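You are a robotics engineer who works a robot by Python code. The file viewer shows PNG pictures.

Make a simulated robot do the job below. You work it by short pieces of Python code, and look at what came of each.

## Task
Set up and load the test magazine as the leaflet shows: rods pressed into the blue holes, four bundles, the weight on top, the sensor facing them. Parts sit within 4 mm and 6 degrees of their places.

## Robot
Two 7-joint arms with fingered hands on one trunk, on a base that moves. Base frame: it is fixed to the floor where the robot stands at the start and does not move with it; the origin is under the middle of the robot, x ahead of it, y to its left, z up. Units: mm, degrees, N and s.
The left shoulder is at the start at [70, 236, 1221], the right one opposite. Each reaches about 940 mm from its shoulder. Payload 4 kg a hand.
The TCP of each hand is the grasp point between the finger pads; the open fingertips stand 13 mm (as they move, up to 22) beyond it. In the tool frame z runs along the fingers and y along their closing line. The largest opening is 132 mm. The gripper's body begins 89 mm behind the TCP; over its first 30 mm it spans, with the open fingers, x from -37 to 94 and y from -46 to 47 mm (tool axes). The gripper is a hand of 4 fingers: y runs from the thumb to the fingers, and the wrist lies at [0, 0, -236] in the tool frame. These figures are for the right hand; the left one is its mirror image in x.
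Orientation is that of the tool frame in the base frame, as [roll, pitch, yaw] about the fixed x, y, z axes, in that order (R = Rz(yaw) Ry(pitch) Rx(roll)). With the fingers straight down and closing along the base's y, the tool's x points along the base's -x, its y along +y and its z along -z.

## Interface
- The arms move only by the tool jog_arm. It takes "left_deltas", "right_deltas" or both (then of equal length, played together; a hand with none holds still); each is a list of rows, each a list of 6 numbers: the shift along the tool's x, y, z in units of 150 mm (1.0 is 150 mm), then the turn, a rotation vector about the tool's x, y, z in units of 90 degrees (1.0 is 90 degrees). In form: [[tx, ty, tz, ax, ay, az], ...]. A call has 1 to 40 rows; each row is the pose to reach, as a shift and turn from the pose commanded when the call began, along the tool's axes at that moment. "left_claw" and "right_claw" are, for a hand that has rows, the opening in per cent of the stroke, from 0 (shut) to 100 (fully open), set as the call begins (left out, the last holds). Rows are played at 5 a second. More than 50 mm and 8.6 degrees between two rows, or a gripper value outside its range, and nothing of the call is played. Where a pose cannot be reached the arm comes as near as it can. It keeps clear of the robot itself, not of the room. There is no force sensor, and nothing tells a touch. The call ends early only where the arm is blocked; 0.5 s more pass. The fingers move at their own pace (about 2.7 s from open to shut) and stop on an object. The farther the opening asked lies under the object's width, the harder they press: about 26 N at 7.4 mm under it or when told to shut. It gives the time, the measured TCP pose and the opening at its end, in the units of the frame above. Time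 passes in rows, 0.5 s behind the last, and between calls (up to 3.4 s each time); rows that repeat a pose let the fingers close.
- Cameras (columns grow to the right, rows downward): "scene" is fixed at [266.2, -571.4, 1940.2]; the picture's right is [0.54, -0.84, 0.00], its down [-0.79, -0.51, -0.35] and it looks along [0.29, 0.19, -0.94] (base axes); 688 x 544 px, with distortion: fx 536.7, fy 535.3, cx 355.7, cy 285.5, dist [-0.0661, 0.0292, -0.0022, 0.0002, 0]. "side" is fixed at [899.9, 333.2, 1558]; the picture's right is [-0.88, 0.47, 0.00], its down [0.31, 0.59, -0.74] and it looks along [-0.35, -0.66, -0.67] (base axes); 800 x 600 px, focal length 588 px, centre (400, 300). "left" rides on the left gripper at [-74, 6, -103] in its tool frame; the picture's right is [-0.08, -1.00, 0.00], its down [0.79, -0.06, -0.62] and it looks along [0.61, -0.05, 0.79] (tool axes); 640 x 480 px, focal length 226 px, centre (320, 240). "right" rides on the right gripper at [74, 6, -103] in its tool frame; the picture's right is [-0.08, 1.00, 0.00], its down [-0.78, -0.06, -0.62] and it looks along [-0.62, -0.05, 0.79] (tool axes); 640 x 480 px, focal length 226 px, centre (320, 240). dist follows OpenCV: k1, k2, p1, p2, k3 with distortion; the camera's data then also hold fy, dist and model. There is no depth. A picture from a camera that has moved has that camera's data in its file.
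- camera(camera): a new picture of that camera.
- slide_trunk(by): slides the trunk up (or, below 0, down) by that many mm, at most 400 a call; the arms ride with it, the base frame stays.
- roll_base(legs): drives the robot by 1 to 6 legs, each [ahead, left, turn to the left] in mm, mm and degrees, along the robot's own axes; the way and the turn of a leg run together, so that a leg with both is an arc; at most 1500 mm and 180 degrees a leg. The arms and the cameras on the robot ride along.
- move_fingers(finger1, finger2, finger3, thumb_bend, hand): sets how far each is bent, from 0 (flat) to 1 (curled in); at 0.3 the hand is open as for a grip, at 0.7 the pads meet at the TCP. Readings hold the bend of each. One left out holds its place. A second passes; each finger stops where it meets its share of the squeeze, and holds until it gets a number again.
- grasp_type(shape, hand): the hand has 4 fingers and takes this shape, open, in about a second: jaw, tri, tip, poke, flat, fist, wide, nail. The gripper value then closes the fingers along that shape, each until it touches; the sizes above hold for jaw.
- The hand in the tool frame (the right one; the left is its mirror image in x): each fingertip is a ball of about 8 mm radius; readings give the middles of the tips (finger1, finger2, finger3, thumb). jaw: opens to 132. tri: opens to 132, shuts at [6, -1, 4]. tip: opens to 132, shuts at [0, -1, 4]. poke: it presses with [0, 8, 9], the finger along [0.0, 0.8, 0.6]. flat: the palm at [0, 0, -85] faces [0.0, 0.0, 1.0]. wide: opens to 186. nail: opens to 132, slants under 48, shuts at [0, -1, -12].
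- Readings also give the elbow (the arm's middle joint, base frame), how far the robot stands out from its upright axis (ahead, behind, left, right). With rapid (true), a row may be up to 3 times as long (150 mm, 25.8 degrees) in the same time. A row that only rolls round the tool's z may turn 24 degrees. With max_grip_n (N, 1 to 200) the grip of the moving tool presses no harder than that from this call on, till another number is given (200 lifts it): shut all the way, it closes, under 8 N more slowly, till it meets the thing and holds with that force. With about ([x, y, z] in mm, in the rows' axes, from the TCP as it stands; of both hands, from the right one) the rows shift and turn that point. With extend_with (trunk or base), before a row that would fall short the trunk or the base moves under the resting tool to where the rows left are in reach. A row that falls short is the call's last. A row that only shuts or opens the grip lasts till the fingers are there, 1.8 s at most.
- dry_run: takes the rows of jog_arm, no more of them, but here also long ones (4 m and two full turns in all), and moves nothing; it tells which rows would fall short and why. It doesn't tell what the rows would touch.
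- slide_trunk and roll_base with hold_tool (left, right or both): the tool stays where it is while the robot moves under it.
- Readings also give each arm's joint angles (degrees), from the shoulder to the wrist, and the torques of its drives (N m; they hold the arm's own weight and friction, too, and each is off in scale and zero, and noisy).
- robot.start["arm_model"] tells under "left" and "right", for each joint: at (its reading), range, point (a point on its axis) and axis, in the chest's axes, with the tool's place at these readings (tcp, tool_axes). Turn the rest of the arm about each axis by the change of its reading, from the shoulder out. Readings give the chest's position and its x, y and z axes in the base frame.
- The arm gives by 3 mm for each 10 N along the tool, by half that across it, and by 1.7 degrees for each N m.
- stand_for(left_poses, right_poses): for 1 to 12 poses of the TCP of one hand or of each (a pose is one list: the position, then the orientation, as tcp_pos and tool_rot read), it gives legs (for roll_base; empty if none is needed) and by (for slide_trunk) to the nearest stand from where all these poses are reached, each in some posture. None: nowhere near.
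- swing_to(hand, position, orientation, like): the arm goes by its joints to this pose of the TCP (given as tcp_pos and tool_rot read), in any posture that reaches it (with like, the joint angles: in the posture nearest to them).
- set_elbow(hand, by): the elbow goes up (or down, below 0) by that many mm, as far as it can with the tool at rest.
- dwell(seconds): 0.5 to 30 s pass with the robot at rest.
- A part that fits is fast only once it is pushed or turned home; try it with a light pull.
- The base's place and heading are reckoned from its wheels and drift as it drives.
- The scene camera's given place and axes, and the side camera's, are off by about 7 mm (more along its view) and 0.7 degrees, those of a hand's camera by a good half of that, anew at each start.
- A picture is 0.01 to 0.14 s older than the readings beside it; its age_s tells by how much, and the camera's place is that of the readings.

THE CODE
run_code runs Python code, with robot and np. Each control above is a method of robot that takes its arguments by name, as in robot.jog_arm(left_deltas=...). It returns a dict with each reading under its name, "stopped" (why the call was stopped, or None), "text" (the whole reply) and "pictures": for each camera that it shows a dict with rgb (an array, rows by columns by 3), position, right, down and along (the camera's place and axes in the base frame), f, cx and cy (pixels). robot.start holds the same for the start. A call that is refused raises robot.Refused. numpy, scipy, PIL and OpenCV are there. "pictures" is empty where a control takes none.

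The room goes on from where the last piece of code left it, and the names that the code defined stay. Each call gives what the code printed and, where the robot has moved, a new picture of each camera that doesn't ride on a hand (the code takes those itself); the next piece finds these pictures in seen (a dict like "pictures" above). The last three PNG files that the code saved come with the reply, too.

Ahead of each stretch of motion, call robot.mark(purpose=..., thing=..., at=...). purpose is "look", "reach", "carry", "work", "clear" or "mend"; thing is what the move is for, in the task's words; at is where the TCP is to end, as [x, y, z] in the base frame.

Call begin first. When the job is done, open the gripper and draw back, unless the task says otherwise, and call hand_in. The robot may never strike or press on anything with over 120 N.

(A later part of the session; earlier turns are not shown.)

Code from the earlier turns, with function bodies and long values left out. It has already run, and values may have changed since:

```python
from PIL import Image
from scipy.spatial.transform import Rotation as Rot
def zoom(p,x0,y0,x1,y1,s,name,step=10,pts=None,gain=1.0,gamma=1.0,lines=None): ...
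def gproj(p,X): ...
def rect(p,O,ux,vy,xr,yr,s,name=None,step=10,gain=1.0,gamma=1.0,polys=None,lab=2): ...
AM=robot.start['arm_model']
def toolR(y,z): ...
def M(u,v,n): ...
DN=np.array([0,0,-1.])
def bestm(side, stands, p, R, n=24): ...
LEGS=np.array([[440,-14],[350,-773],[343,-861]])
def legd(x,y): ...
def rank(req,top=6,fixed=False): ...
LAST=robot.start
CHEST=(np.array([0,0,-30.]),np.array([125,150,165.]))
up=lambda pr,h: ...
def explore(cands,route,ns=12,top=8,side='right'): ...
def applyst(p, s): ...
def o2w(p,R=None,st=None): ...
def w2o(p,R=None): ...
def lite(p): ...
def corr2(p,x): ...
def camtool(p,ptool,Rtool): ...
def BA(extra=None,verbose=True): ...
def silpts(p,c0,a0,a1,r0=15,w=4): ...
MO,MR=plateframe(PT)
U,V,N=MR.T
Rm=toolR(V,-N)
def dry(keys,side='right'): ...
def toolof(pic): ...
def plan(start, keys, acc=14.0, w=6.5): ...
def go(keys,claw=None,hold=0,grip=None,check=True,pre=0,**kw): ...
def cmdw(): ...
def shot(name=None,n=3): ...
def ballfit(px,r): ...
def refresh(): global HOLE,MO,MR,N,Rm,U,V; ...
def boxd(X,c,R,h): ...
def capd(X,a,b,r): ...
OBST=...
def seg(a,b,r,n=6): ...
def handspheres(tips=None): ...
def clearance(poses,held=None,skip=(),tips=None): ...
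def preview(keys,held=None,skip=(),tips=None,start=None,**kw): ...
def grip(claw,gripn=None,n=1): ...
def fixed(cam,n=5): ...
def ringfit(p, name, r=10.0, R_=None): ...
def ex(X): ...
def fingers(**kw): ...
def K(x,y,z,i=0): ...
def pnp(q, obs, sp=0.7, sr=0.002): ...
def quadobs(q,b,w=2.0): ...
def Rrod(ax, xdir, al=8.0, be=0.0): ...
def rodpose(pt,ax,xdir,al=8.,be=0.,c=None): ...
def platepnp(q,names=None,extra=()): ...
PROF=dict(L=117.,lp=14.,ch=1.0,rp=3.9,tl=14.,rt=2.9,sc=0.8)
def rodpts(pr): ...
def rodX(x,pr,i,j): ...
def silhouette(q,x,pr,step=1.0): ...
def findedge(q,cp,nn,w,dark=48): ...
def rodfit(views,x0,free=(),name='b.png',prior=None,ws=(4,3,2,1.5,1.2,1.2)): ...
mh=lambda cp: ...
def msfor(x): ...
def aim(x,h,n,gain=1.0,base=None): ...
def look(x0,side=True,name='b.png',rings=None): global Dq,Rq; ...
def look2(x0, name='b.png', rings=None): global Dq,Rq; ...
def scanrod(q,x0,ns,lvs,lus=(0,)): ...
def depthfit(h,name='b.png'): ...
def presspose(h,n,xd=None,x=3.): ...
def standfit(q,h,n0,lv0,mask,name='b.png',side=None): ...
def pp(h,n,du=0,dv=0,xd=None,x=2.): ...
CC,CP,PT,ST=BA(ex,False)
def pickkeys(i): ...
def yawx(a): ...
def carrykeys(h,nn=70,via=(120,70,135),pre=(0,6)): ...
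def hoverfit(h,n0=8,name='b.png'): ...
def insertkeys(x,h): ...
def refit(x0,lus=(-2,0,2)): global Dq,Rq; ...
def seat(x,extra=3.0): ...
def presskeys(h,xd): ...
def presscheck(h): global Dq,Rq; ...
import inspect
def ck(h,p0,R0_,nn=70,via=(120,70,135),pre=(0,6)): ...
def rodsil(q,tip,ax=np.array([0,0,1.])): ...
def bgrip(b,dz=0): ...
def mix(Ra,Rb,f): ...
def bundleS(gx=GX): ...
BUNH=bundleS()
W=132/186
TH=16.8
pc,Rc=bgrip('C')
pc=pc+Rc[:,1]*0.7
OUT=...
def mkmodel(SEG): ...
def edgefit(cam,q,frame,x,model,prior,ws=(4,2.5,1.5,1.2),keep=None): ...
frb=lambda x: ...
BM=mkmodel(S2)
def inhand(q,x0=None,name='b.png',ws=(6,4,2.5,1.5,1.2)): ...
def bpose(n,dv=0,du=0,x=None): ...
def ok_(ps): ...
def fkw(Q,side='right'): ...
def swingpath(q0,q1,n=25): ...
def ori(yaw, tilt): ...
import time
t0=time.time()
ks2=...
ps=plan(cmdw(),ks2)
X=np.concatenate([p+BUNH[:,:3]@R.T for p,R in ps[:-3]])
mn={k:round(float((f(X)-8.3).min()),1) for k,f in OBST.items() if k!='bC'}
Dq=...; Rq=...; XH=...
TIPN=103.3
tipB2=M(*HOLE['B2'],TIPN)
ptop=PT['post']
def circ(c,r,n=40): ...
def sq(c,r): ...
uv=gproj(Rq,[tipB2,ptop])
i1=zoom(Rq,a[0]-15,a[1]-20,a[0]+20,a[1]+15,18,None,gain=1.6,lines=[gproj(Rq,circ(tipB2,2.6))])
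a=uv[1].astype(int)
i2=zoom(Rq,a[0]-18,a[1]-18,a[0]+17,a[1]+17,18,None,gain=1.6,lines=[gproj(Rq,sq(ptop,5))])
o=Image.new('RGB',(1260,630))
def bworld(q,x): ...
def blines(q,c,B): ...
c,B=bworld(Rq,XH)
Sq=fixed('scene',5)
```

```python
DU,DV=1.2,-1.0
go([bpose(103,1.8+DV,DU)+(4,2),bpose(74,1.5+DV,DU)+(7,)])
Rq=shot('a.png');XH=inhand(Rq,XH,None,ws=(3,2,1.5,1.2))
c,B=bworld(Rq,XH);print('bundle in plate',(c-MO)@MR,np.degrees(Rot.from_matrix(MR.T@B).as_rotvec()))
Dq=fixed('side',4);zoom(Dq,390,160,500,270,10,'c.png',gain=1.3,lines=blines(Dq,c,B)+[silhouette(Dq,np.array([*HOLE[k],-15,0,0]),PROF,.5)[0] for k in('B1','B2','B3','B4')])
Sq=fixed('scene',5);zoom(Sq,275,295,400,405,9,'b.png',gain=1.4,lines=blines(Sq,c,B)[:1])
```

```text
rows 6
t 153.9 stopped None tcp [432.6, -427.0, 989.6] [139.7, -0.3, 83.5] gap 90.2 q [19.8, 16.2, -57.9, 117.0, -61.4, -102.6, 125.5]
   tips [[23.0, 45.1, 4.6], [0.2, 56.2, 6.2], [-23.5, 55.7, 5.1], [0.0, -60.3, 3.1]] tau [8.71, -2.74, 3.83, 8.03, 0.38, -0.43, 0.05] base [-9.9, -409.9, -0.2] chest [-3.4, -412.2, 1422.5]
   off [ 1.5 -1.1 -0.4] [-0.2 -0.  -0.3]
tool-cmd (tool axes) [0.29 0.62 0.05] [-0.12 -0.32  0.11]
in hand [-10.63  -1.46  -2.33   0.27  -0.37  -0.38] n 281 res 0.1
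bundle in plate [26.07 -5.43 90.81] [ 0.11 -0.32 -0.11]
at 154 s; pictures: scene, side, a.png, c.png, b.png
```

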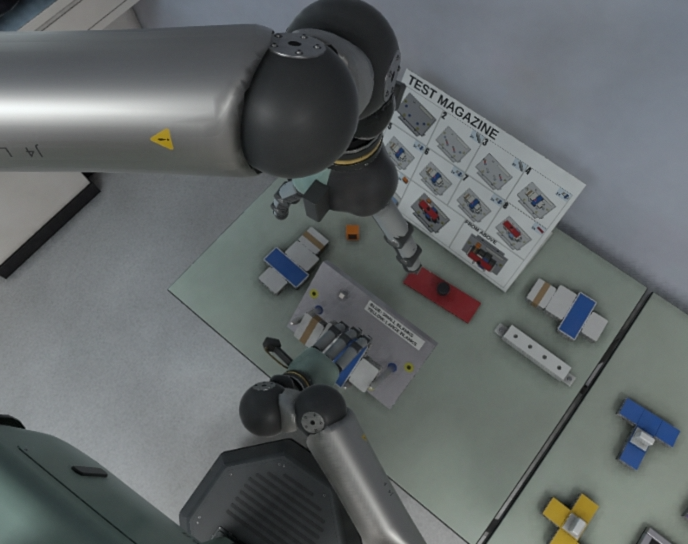

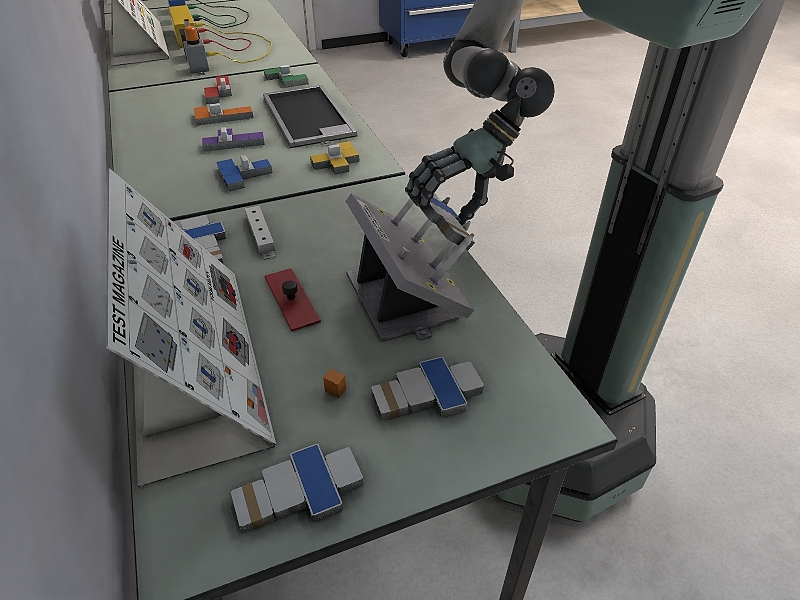

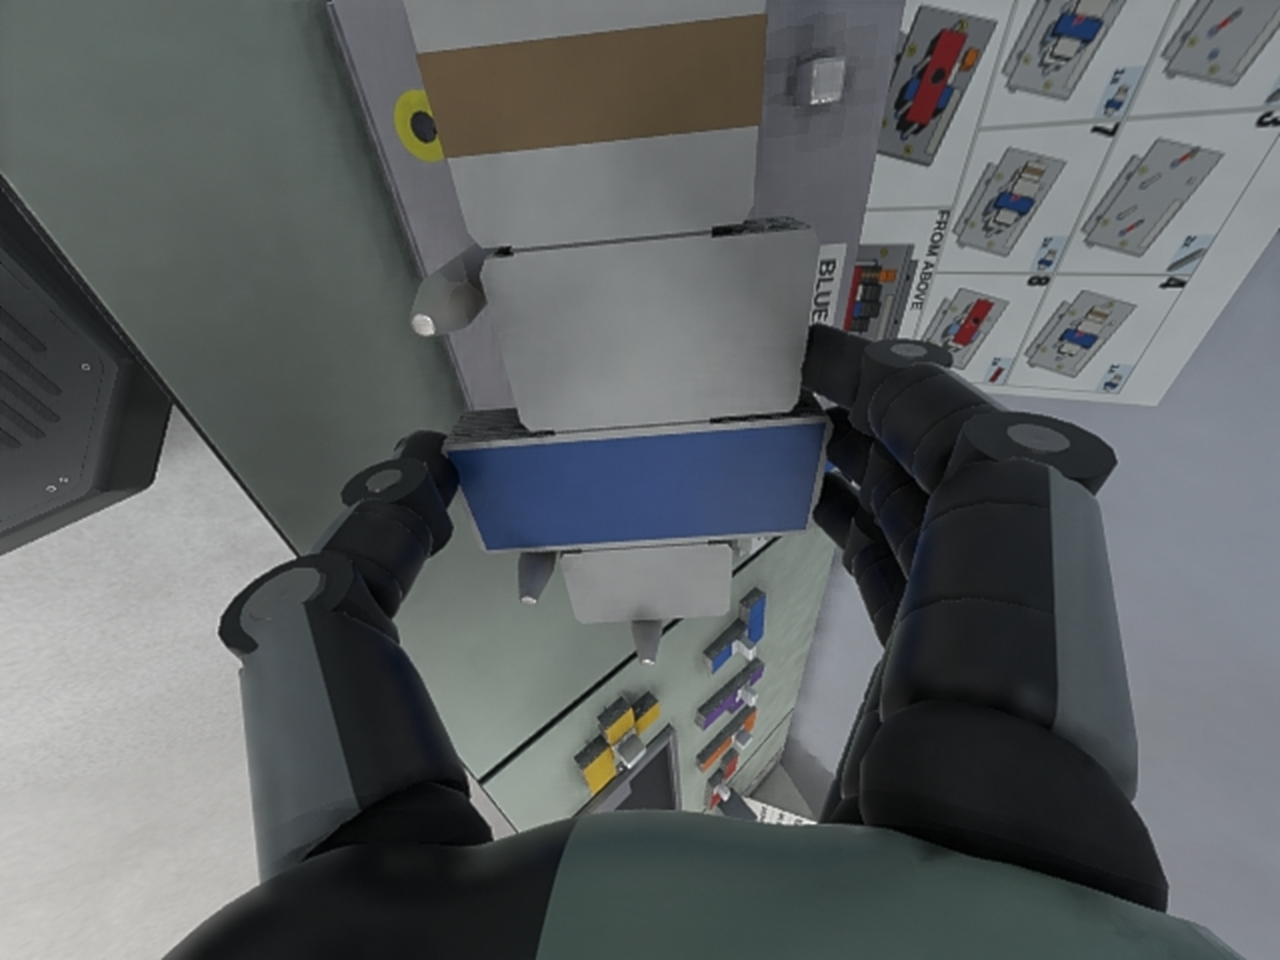

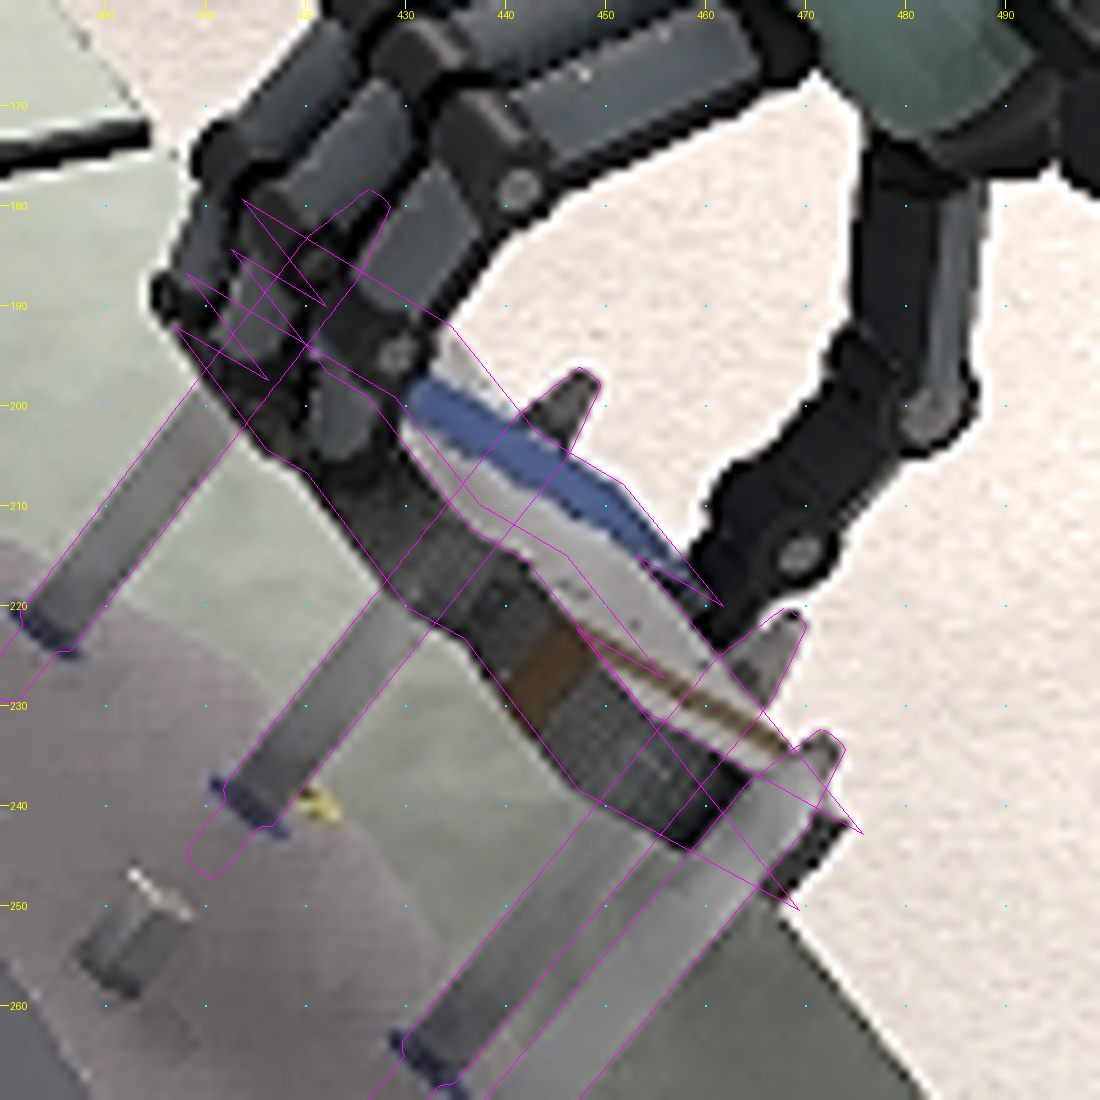

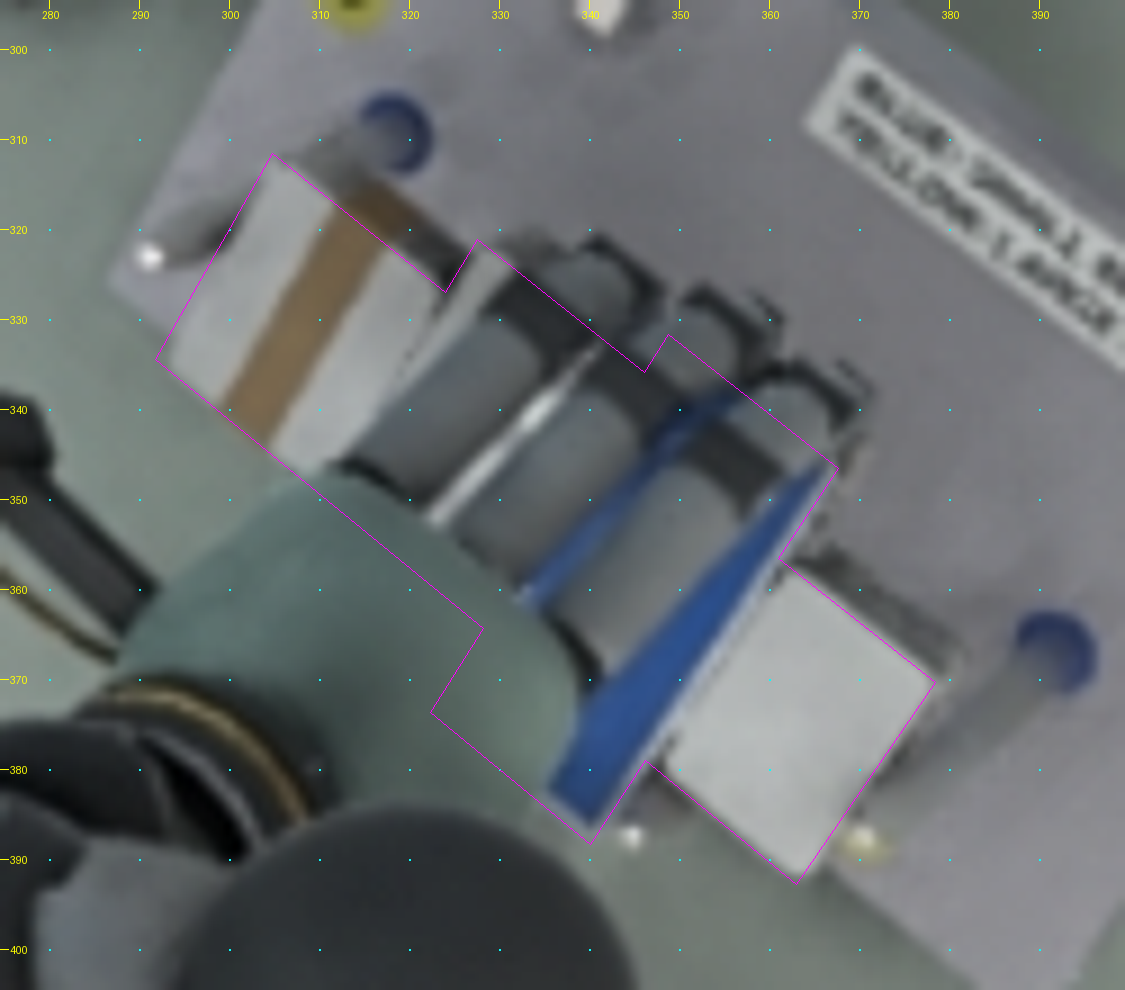

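```python
DU,DV=0.6,-0.6
ks=[bpose(14,1.3+DV,DU)+(14,4),bpose(0.6,0.3+DV,DU)+(5,)]
preview(ks,None,())
go(ks)
Rq=platepnp(shot('a.png'));XH=inhand(Rq,XH,None,ws=(3,2,1.5,1.2))
c,B=bworld(Rq,XH);print('bundle in plate',(c-MO)@MR,np.degrees(Rot.from_matrix(MR.T@B).as_rotvec()))
Dq=fixed('side',4);zoom(Dq,375,180,485,300,9,'c.png',gain=1.3,lines=blines(Dq,c,B))
```

```text
clearance 8 rows {'hand:plate': (-0.8, 7), 'hand:foot': (11.7, 7), 'hand:rB2': (21.8, 7), 'hand:rB3': (17.1, 7), 'hand:rB1': (14.0, 7)}
rows 8
t 155.7 stopped None tcp [477.1, -428.9, 935.2] [139.6, -0.5, 83.8] gap 90.1 q [40.4, 19.9, -79.3, 104.1, -59.1, -86.4, 143.8]
   tips [[23.0, 45.1, 4.6], [-0.1, 56.1, 4.5], [-22.9, 54.7, 5.0], [0.0, -60.3, 3.1]] tau [10.46, -1.37, 7.23, 6.16, 0.43, -0.74, 0.0] base [-9.9, -409.9, -0.2] chest [-3.4, -412.5, 1422.6]
   off [-0.3  1.5  2. ] [-0.  -0.2  0. ]
tool-cmd (tool axes) [ 1.22  0.26 -1.72] [-0.05 -0.05 -0.13]
pnp [ 0.81 -0.05  1.18  0.06 -0.04 -0.04] rms 0.06
pnp [ 0.81 -0.05  1.18  0.05 -0.04 -0.04] rms 0.06
rings used 3
in hand [-10.67  -1.53  -2.68   0.3   -0.33  -0.4 ] n 268 res 0.15
bundle in plate [25.29 -5.9  18.45] [-0.03  0.04  0.15]
at 156 s; pictures: scene, side, a.png, c.png
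```

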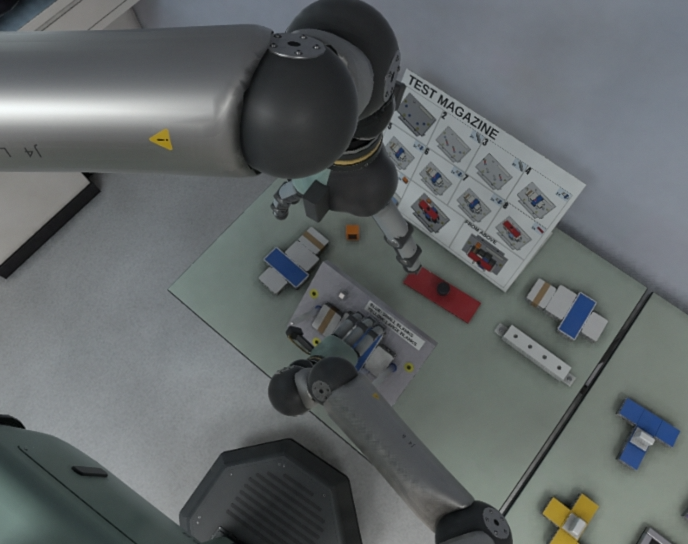

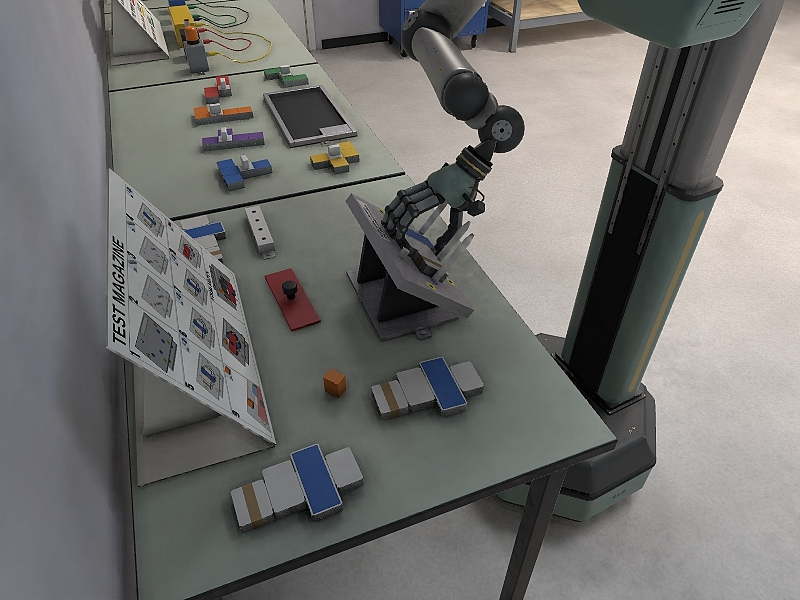

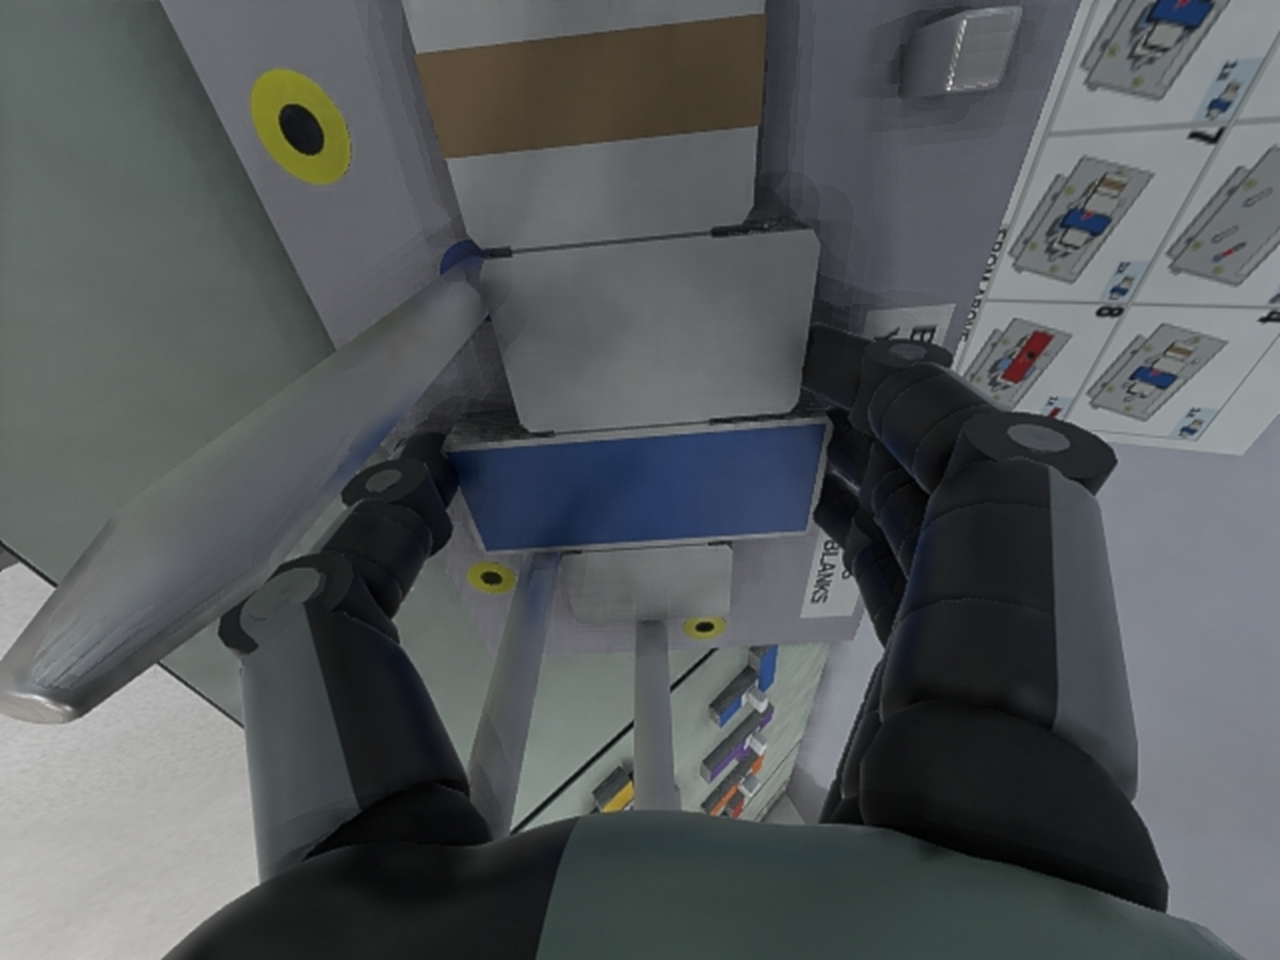

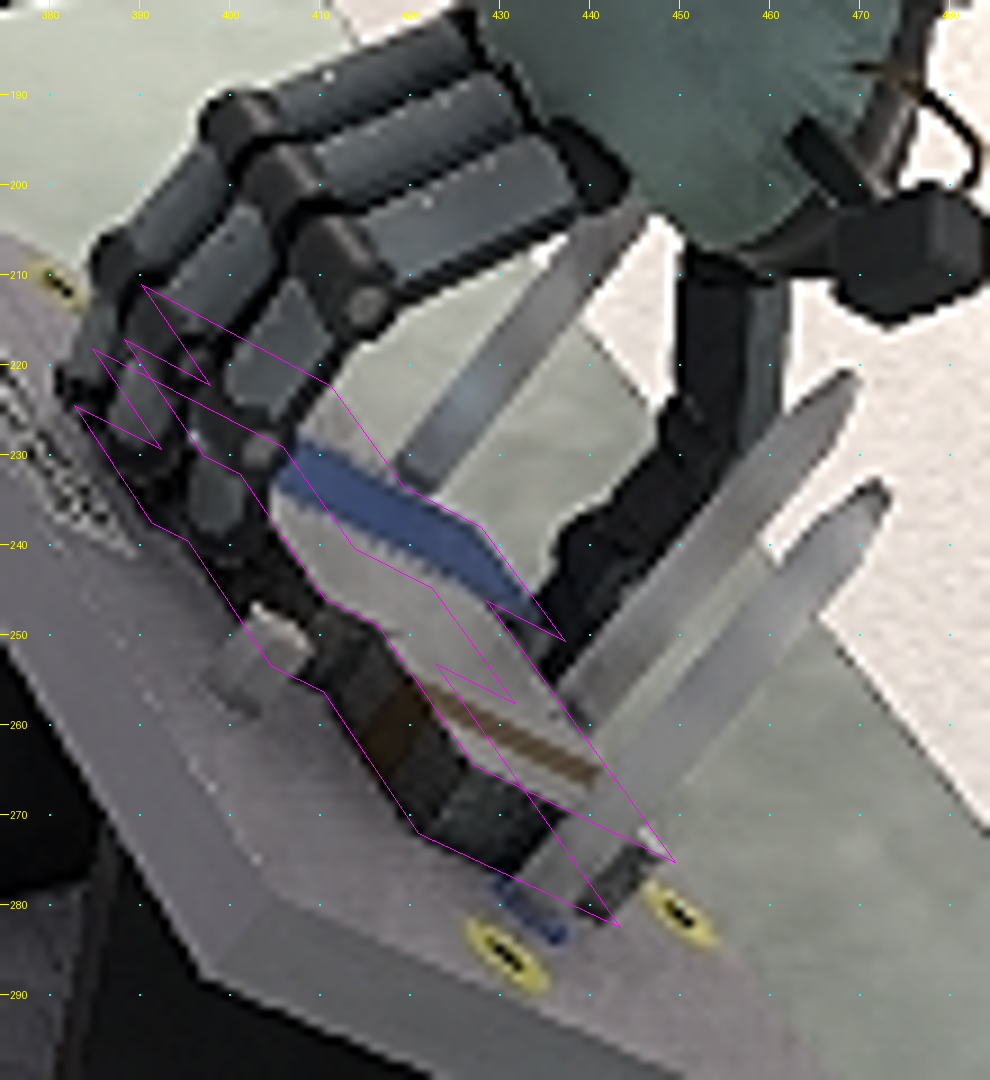

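```python
p0,R0_=cmdw()
robot.mark(purpose='clear',thing='first bundle',at=[float(v) for v in p0+N*50])
grip(119*W)
go([(p0+N*20,R0_,9,4),(p0+N*52,R0_,18)])
Rq=platepnp(shot('a.png'))
frp=lambda x:(M(*x[:3]),MR@Rot.from_rotvec(np.radians(x[3:])).as_matrix())
def onplate(q,n,name='b.png',x0=None,ws=(4,2.5,1.5,1.2)):
    x,e,ok,res=edgefit(q,q,frp,[25.2,-6.5,n,0,0,0] if x0 is None else x0,BM,np.array([9,9,4,1,1,5.]),ws);print('on plate',x,'n',ok.sum(),'res',np.median(np.abs(res[ok])).round(2))
    c,B=frp(x)
    if name: rect(q,c,B[:,0],B[:,1],(-125,75),(-70,70),6,name,gain=1.3,polys=[OUT])
    return x
x=onplate(Rq,17.3)
Dq=fixed('side',4);zoom(Dq,375,180,485,300,9,'c.png',gain=1.3,lines=blines(Dq,*frp(x)))
```

```text
t 157.3 stopped None tcp [477.3, -428.8, 934.9] [139.7, -0.5, 83.8] gap 119.7 q [40.5, 19.9, -79.4, 104.1, -59.0, -86.3, 143.8]
   tips [[23.8, 67.6, 5.0], [0.3, 67.7, 4.6], [-22.6, 66.5, 6.0], [-0.3, -70.3, 3.8]] tau [10.26, -1.85, 6.52, 6.17, 0.49, -0.42, 0.0] base [-9.9, -409.9, -0.2] chest [-3.3, -412.4, 1422.5]
rows 5
t 158.7 stopped None tcp [443.3, -426.1, 973.6] [139.9, -0.5, 83.9] gap 120.5 q [24.1, 17.4, -61.4, 113.5, -63.2, -98.6, 131.0]
   tips [[23.9, 66.5, 5.8], [0.3, 67.7, 4.6], [-23.4, 67.8, 4.8], [-0.3, -70.3, 3.8]] tau [8.49, -2.49, 3.66, 7.0, 0.48, -0.45, 0.12] base [-9.9, -409.9, -0.2] chest [-3.7, -412.4, 1422.1]
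   off [-0.9  0.7  0.5] [-0.   0.1  0.1]
tool-cmd (tool axes) [-0.18  1.36 -1.61] [ 0.08  0.06 -0.15]
pnp [-0.38 -0.57  0.09  0.06 -0.09 -0.02] rms 0.02
pnp [-0.38 -0.57  0.1   0.06 -0.09 -0.01] rms 0.02
rings used 3
on plate [25.28 -6.55 18.86 -0.13  0.2   0.02] n 286 res 0.1
at 159 s; pictures: scene, side, a.png, b.png, c.png
```

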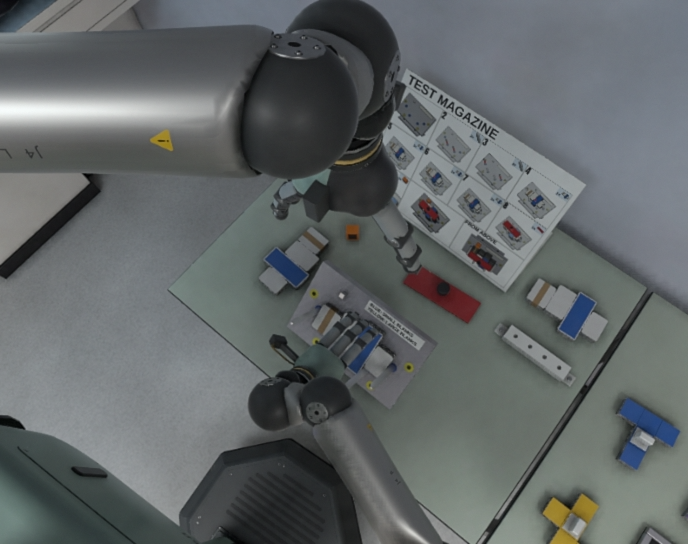

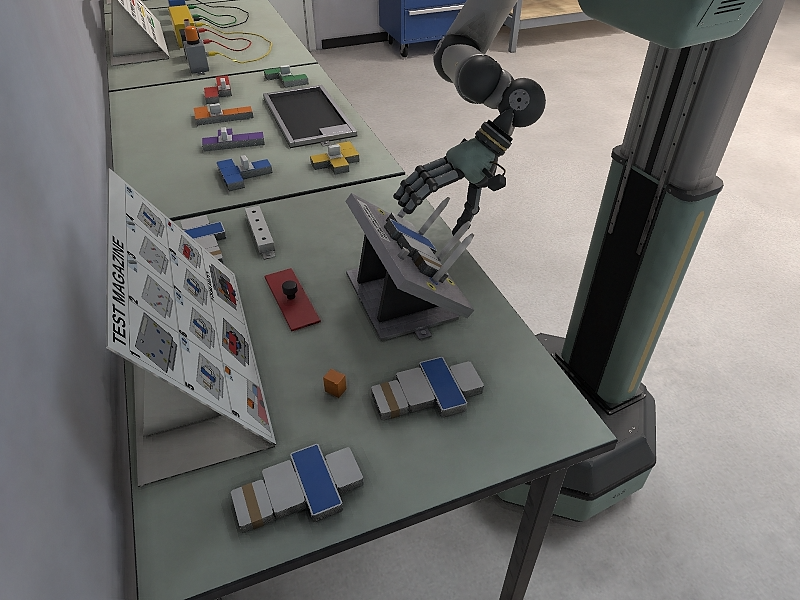

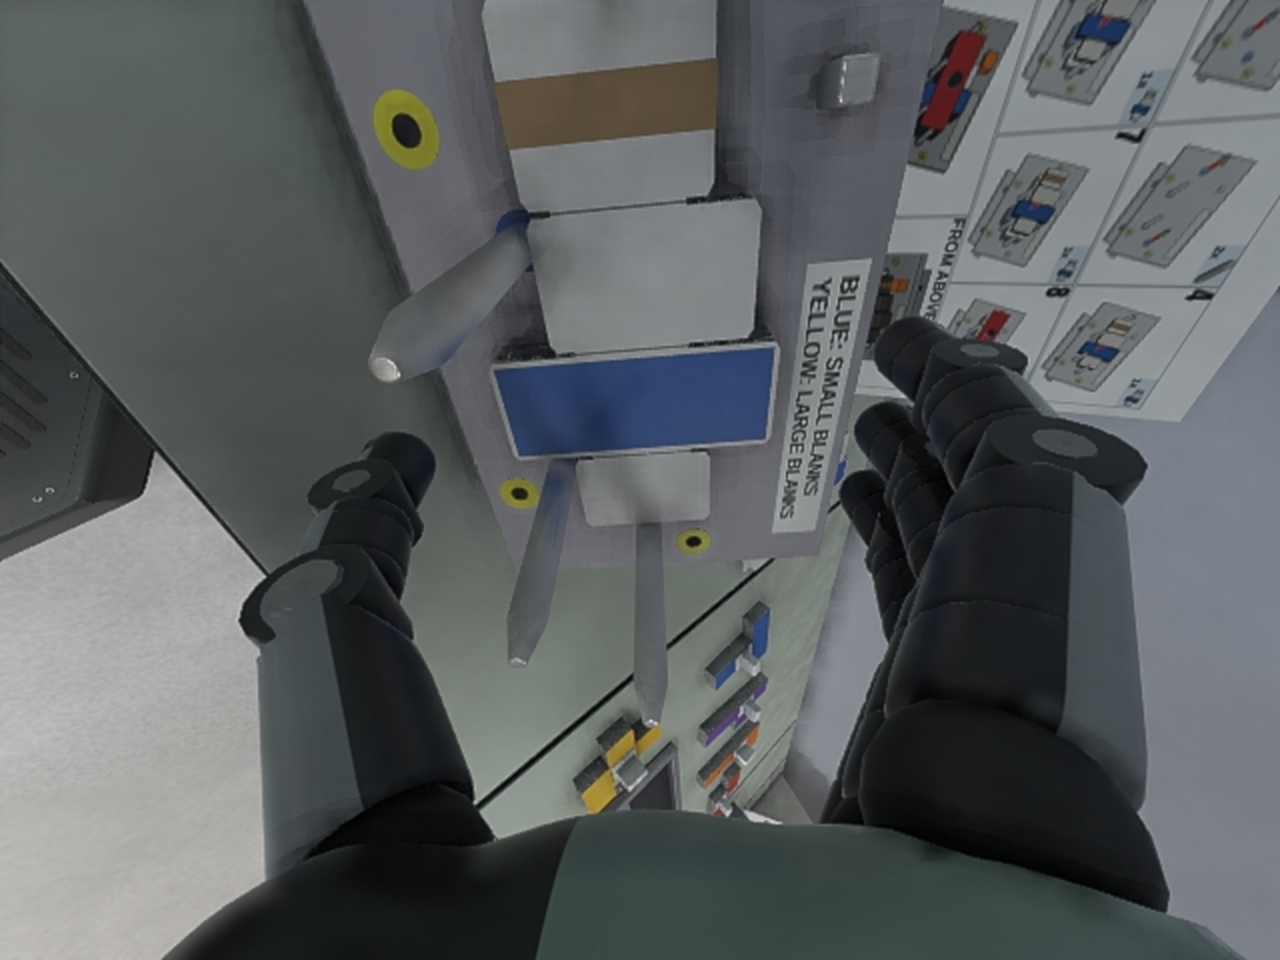

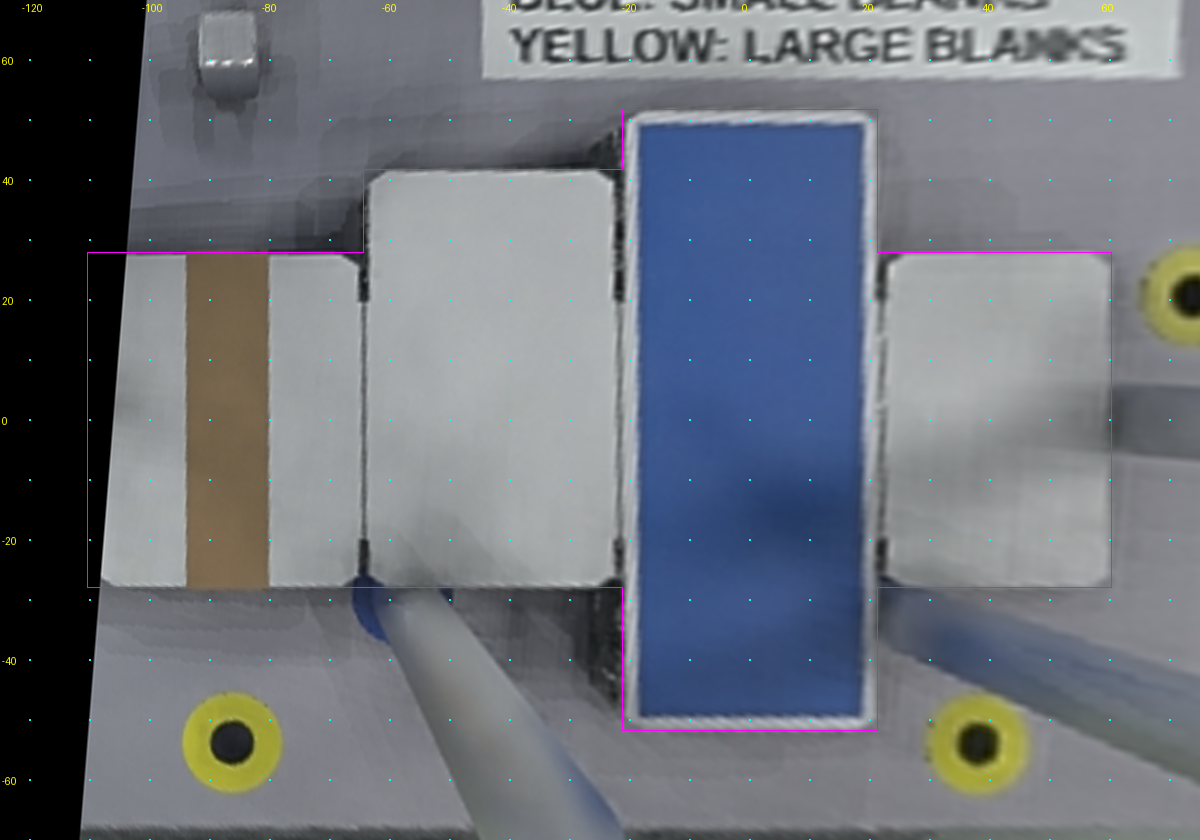

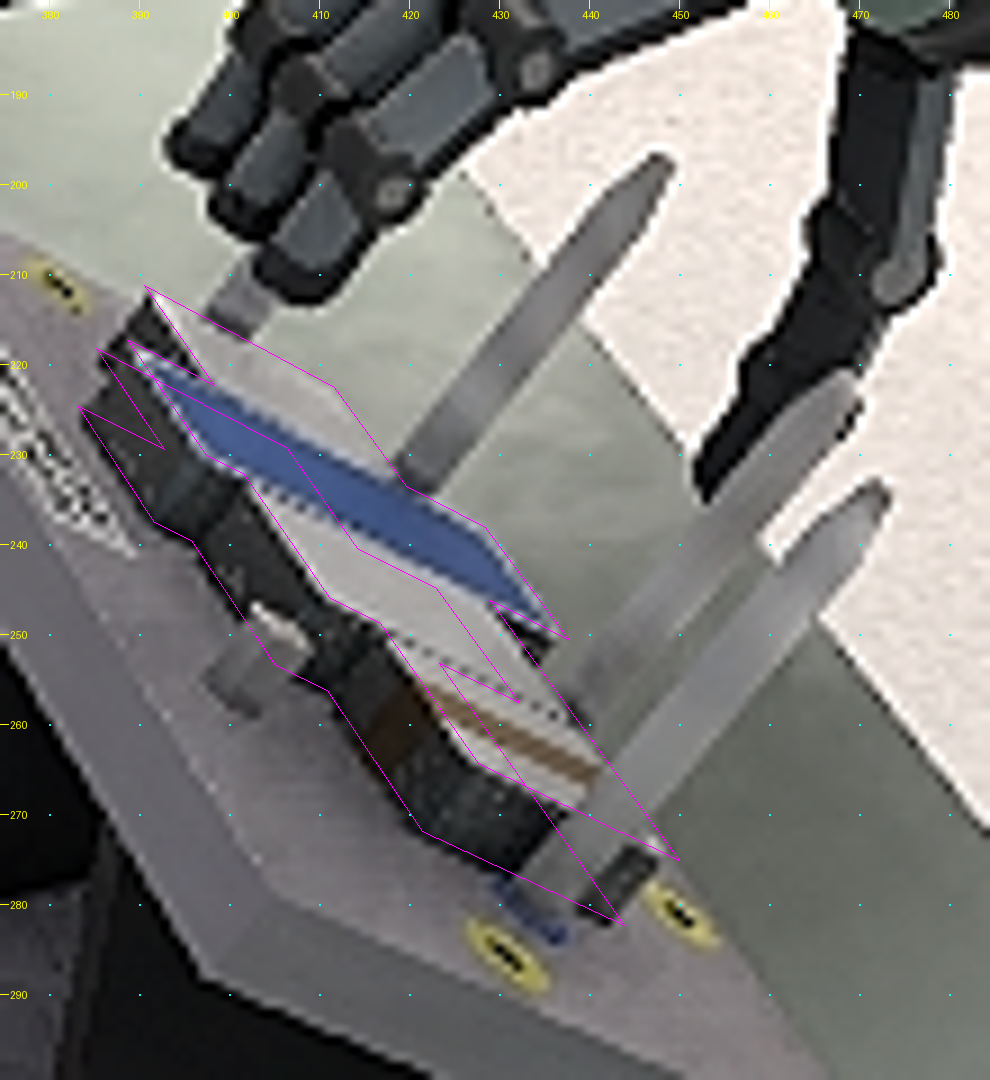

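```python
TH=18.2;GZ=2.2
OBST['stack']=lambda X:np.minimum(boxd(X,M(0,-6.5,0),MR,np.array([85.5,28,STK])),boxd(X,M(25.2,-6.5,0),MR,np.array([21.3,52,STK])))
STK=18.2
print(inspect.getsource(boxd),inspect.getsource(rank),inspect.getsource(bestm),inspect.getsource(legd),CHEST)
Wq=np.array([PT[f'W{i}'] for i in range(4)]);print(Wq,np.linalg.norm(Wq-np.roll(Wq,1,0),axis=1),PT['knob'],PT['sen'])
print(AM['right'])
```

```text
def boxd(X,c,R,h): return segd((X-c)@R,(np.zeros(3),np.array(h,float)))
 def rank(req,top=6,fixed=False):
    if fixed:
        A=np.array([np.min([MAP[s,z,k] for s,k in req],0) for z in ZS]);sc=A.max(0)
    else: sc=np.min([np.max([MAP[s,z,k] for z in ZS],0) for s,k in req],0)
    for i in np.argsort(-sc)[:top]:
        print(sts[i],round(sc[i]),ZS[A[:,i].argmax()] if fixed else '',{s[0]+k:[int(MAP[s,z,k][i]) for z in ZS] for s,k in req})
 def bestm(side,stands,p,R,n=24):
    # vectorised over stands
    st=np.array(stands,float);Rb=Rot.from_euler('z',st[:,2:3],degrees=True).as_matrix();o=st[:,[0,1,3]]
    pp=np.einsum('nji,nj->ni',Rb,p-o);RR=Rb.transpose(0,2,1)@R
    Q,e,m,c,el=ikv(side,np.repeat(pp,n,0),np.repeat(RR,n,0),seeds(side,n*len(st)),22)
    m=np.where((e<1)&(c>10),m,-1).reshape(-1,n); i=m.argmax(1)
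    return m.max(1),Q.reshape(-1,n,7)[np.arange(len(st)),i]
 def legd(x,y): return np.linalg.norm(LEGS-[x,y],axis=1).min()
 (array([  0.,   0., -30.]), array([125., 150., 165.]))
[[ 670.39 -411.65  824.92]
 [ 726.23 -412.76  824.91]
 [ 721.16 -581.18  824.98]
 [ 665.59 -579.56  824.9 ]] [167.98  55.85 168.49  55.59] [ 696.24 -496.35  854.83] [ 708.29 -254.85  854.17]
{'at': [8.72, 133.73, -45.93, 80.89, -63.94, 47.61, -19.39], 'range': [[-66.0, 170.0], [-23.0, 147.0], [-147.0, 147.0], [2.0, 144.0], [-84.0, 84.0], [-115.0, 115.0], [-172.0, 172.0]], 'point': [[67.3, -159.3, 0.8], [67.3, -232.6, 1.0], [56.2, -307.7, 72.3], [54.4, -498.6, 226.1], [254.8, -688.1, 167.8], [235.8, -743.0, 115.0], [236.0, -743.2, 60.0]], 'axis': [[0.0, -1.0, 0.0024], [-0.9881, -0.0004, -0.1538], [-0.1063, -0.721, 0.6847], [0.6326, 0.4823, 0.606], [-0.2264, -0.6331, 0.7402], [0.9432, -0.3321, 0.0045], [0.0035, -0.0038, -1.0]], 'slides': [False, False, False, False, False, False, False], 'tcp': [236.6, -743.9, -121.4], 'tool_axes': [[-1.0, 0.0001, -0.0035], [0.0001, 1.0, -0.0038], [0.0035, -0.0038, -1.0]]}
at 159 s; pictures: none, as the robot has not moved
```

```python
XH0=np.array([-10.7,-1.4,-2.4,0,0,0.]);XH=XH0.copy()
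wl=Wq[2]+Wq[3]-Wq[0]-Wq[1];wl[2]=0;wl/=np.linalg.norm(wl)   # weight's long axis, toward -y
wy=np.cross([0,0,1.],wl)
wpick=(PT['knob']+[0,0,-3],toolR(wy,DN));print(wl,wy)
sx=np.array([-.84,-.54,0]);sx/=np.linalg.norm(sx);spick=(PT['sen']+[0,0,-8],toolR(np.cross(DN,sx),DN))
Rs_=toolR(-U,-N);sput=lambda n:(M(*HOLE['post'],25+n),Rs_)
upz=lambda pr,d:(pr[0]+[0,0,d],pr[1])
POS={'hov':bpose(125,3),'low':bpose(18),'A':bgrip('A'),'Aup':bgrip('A',90),'B':bgrip('B'),'Bup':bgrip('B',90),'W':wpick,'Wup':upz(wpick,200),'Whov':(M(0,-6,145),Rm),'S':spick,'Sup':upz(spick,150),'Sput':sput(0),'Shov':sput(60)}
print(LEGS)
cands=[(x,y,h,z) for x in(0,60,120,180) for y in(-200,-100,0,100,200) for h in(0,15,30) for z in (1220,1300,1380) if legd(x,y)>325]
print(len(cands))
MM={k:bestm('right',cands,*v,n=14)[0] for k,v in POS.items()}
sc=np.min(list(MM.values()),0)
for i in np.argsort(-sc)[:14]: print(cands[i],round(legd(*cands[i][:2])),{k:int(MM[k][i]) for k in MM})
```

```text
[-0.03 -1.    0.  ] [ 1.   -0.03  0.  ]
[[ 440  -14]
 [ 350 -773]
 [ 343 -861]]
135
(180, 200, 0, 1300) 337 {'hov': 12, 'low': 23, 'A': 8, 'Aup': 8, 'B': 11, 'Bup': 11, 'W': 28, 'Wup': 12, 'Whov': 11, 'S': 19, 'Sup': 13, 'Sput': 14, 'Shov': 8}
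(180, 200, 0, 1380) 337 {'hov': 21, 'low': 34, 'A': 17, 'Aup': 16, 'B': 25, 'Bup': 10, 'W': 8, 'Wup': 7, 'Whov': 17, 'S': 25, 'Sup': 16, 'Sput': 22, 'Shov': 14}
(60, 100, 30, 1380) 397 {'hov': 7, 'low': 15, 'A': 33, 'Aup': 23, 'B': 28, 'Bup': 19, 'W': 13, 'Wup': 12, 'Whov': 7, 'S': 32, 'Sup': 20, 'Sput': 19, 'Shov': 10}
(180, 200, 15, 1300) 337 {'hov': 13, 'low': 7, 'A': 21, 'Aup': 8, 'B': 15, 'Bup': 9, 'W': 21, 'Wup': 25, 'Whov': 12, 'S': 11, 'Sup': 24, 'Sput': 16, 'Shov': 11}
(120, 200, 15, 1300) 385 {'hov': 16, 'low': 10, 'A': 22, 'Aup': 18, 'B': 12, 'Bup': 6, 'W': 23, 'Wup': 8, 'Whov': 8, 'S': 18, 'Sup': 25, 'Sput': 17, 'Shov': 8}
(180, 200, 15, 1380) 337 {'hov': 9, 'low': 15, 'A': 31, 'Aup': 20, 'B': 22, 'Bup': 5, 'W': 32, 'Wup': 15, 'Whov': 7, 'S': 25, 'Sup': 19, 'Sput': 23, 'Shov': 17}
(60, 100, 15, 1380) 397 {'hov': 13, 'low': 25, 'A': 19, 'Aup': 18, 'B': 29, 'Bup': 23, 'W': 14, 'Wup': 4, 'Whov': 10, 'S': 17, 'Sup': 9, 'Sput': 18, 'Shov': 9}
(0, 100, 30, 1300) 455 {'hov': 6, 'low': 24, 'A': 18, 'Aup': 18, 'B': 28, 'Bup': 12, 'W': 13, 'Wup': 9, 'Whov': 4, 'S': 16, 'Sup': 28, 'Sput': 15, 'Shov': 8}
(120, 200, 15, 1220) 385 {'hov': 7, 'low': 15, 'A': 9, 'Aup': 8, 'B': 4, 'Bup': 10, 'W': 16, 'Wup': 12, 'Whov': 4, 'S': 20, 'Sup': 24, 'Sput': 4, 'Shov': 5}
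(120, 100, 15, 1380) 340 {'hov': 6, 'low': 23, 'A': 14, 'Aup': 15, 'B': 25, 'Bup': 15, 'W': 29, 'Wup': 24, 'Whov': 8, 'S': 27, 'Sup': 22, 'Sput': 13, 'Shov': 3}
(120, 100, 0, 1380) 340 {'hov': 8, 'low': 21, 'A': 12, 'Aup': 11, 'B': 22, 'Bup': 21, 'W': 32, 'Wup': 3, 'Whov': 6, 'S': 19, 'Sup': 5, 'Sput': 13, 'Shov': 4}
(180, 200, 30, 1380) 337 {'hov': 3, 'low': 8, 'A': 29, 'Aup': 17, 'B': 22, 'Bup': 20, 'W': 31, 'Wup': 3, 'Whov': 3, 'S': 50, 'Sup': 33, 'Sput': 13, 'Shov': 8}
(0, 100, 15, 1220) 455 {'hov': 3, 'low': 14, 'A': 10, 'Aup': 21, 'B': 23, 'Bup': 12, 'W': 12, 'Wup': 7, 'Whov': 3, 'S': 17, 'Sup': 8, 'Sput': 12, 'Shov': 6}
(60, 100, 30, 1300) 397 {'hov': 2, 'low': 15, 'A': 28, 'Aup': 20, 'B': 13, 'Bup': 12, 'W': 25, 'Wup': 27, 'Whov': 3, 'S': 16, 'Sup': 19, 'Sput': 10, 'Shov': 4}
at 159 s; pictures: none, as the robot has not moved
```

```python
def R_(nm): return (nm,)+tuple(POS[nm])
POS['left']=(M(-200,20,150),mix(Rm,POS['A'][1],.5))
POS['leftB']=(M(-200,120,100),mix(Rm,POS['B'][1],.5))
POS['overW']=(M(0,130,110),mix(Rm,POS['W'][1],.5));POS['Wup']=upz(wpick,190)
route=[R_(k) for k in ['hov','low','hov','left','Aup','A','Aup','left','hov','low','hov','leftB','Bup','B','Bup','leftB','hov','low','hov','overW','Wup','W','Wup','overW','Whov','Sup','S','Sup','Shov','Sput']]
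cands=[(x,y,h,z) for x in(0,60,120,180) for y in(0,100,200,280) for h in(-15,0,15,30) for z in (1340,1420) if legd(x,y)>335]
t0=time.time();st,log=explore(cands,route,ns=8,top=0);sc=np.min([l[1] for l in log[1:]],0);print(time.time()-t0)
sn=set()
for i in np.argsort(-sc):
    if tuple(st[i]) in sn: continue
    sn.add(tuple(st[i]));print(st[i],round(legd(*st[i][:2])),sc[i].round(1),log[0][2][i].round(),sorted([(int(l[1][i]),l[0]) for l in log[1:]])[:4])
    if len(sn)>14: break
```

```text
[  60.  200.  -15. 1340.] -140.4 [('hov', 1), ('low', 5), ('hov', 0), ('left', -82), ('Aup', -77), ('A', 4), ('Aup', 0), ('left', -80), ('hov', -43), ('low', 5), ('hov', 0), ('leftB', -61), ('Bup', -78), ('B', -102), ('Bup', -86), ('leftB', -58), ('hov', -31), ('low', 5), ('hov', 0), ('overW', -41), ('Wup', -86), ('W', -140), ('Wup', -127), ('overW', -54), ('Whov', -29), ('Sup', -13), ('S', -18), ('Sup', -8), ('Shov', 7), ('Sput', 5)]
     hov [  28.   -4.   55.  117.   27. -114.  -87.] [ 237.  -88. 1041.]
     low [ 33. -10.  58. 102.  32. -96. -98.] [ 270.  -63. 1060.]
     hov [  26.   -3.   53.  117.   31. -114.  -89.] [ 229.  -93. 1037.]
     left [   7.   15.   -3.  137.   15. -114.   31.] [ 113. -147. 1012.]
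     Aup [  27.    3.   -5.   88.   11. -114.   77.] [ 238. -103. 1045.]
     A [  23.    1.   -3.   78.   11. -101.   76.] [ 223.  -89. 1034.]
     Aup [  26.    2.   -4.   88.   11. -114.   77.] [ 239. -102. 1045.]
     left [   7.    7.    3.  137.    4. -114.   33.] [ 124. -106. 1003.]
     hov [  27.   -4.   54.  117.   28. -114.  -87.] [ 234.  -89. 1040.]
     low [ 33. -10.  58. 102.  33. -96. -99.] [ 270.  -63. 1060.]
     hov [  26.   -3.   53.  117.   31. -114.  -89.] [ 228.  -93. 1037.]
     leftB [  25.   12.   -7.  117.   14. -114.   29.] [ 213. -151. 1045.]
     Bup [ 66.  -9.  -5.  20.   0. -86.  85.] [ 394.  -71. 1231.]
     B [ 62.  -9.  -5.  20.   0. -82.  87.] [ 386.  -67. 1208.]
     Bup [ 64. -10.  -4.  20.   0. -85.  88.] [ 391.  -67. 1220.]
     leftB [  24.    3.    2.  117.   -3. -114.   36.] [ 224. -108. 1038.]
     hov [  29.   -6.   57.  117.   22. -113.  -85.] [ 246.  -83. 1046.]
     low [ 33. -10.  59. 102.  29. -96. -96.] [ 272.  -60. 1061.]
     hov [  27.   -4.   53.  117.   30. -114.  -88.] [ 231.  -91. 1039.]
     overW [  38.   12.   27.   95.   10. -114.  -48.] [ 265. -183. 1093.]
     Wup [ 73.  22.   8.  22.   0. -94. -35.] [ 336. -252. 1277.]
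     W [ 61.  21.  11.  22.  -0. -85. -34.] [ 319. -245. 1215.]
     Wup [ 70.  22.   8.  22.   0. -93. -34.] [ 331. -252. 1260.]
     overW [  39.    9.   31.   95.    1. -114.  -43.] [ 275. -172. 1095.]
     Whov [  31.  -10.   61.  121.   13. -114.  -81.] [ 261.  -61. 1053.]
     Sup [  62.    3.    5.   38.  -13. -100. -130.] [ 368. -148. 1204.]
     S [  60.    3.    2.   18.   -0.  -78. -141.] [ 365. -142. 1195.]
     Sup [  61.    3.    4.   38.   -9. -100. -133.] [ 367. -146. 1202.]
     Shov [  28.  -16.   47.  118.    9. -103. -155.] [ 255.  -18. 1050.]
     Sput [  29.  -18.   50.  109.    5.  -93. -154.] [ 263.   -8. 1056.]
22.748088598251343
[  60.  200.  -15. 1340.] 436 -140.4 [  28.   -4.   55.  117.   27. -114.  -87.] [(-140, 'W'), (-127, 'Wup'), (-102, 'B'), (-86, 'Bup')]
[ 180.  280.  -15. 1420.] 392 -144.4 [  36.    3.   86.  104.   10. -113. -102.] [(-144, 'W'), (-133, 'Wup'), (-59, 'Wup'), (-25, 'B')]
[ 120.  200.  -15. 1420.] 385 -209.7 [  0. 110. -57. 116.   9.  -5.  92.] [(-209, 'Aup'), (-173, 'A'), (-170, 'left'), (-121, 'W')]
[ 120.  280.   15. 1420.] 435 -211.5 [  35.  117. -135.   94.   47.   11.  105.] [(-211, 'Aup'), (-210, 'Aup'), (-209, 'A'), (-192, 'W')]
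[   0.  280.   30. 1420.] 529 -225.1 [-56.  23.  92.  78. -70.  -5.  40.] [(-225, 'W'), (-209, 'Wup'), (-162, 'Wup'), (-144, 'left')]
[  60.  200.   30. 1420.] 436 -235.0 [-55.   7.  94.  99. -73.  -7.  44.] [(-234, 'Aup'), (-217, 'left'), (-188, 'Aup'), (-152, 'A')]
[  60.  280.   15. 1340.] 480 -249.4 [  45.  135. -113.  102.   13.   19.   97.] [(-249, 'overW'), (-242, 'S'), (-230, 'W'), (-225, 'Wup')]
[ 180.  280.  -15. 1340.] 392 -252.8 [ 111.  121. -110.  107.  -54.    5.   67.] [(-252, 'Aup'), (-246, 'left'), (-224, 'Aup'), (-210, 'A')]
[   0.  100.   30. 1420.] 455 -274.1 [-53.   3.  84. 119. -66. -17.  58.] [(-274, 'Aup'), (-235, 'A'), (-214, 'left'), (-134, 'Aup')]
[  60.  200.   30. 1340.] 436 -284.4 [  35.  138. -140.  110.   44.   12.  103.] [(-284, 'Aup'), (-275, 'A'), (-258, 'Aup'), (-244, 'leftB')]
[   0.  280.  -15. 1420.] 529 -286.7 [ 42.  -2.  74.  91. -12. -95. -69.] [(-286, 'W'), (-275, 'Wup'), (-215, 'overW'), (-210, 'B')]
[ 120.  200.    0. 1420.] 385 -297.2 [ 106.  141. -119.  115.  -41.   -4.   64.] [(-297, 'left'), (-269, 'Aup'), (-245, 'Aup'), (-219, 'A')]
[ 180.  280.    0. 1340.] 392 -330.7 [   1.  126. -100.  106.   48.   13.  105.] [(-330, 'leftB'), (-235, 'Aup'), (-226, 'Aup'), (-213, 'A')]
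[   0.  100.   30. 1340.] 455 -340.5 [  17.  133. -126.  128.   49.   -5.  102.] [(-340, 'Aup'), (-336, 'Aup'), (-332, 'left'), (-331, 'left')]
[ 180.  200.  -15. 1340.] 337 -341.2 [ 121.  131. -113.  122.  -63.   -5.   71.] [(-341, 'left'), (-331, 'Aup'), (-308, 'Aup'), (-291, 'A')]
at 159 s; pictures: none, as the robot has not moved
```

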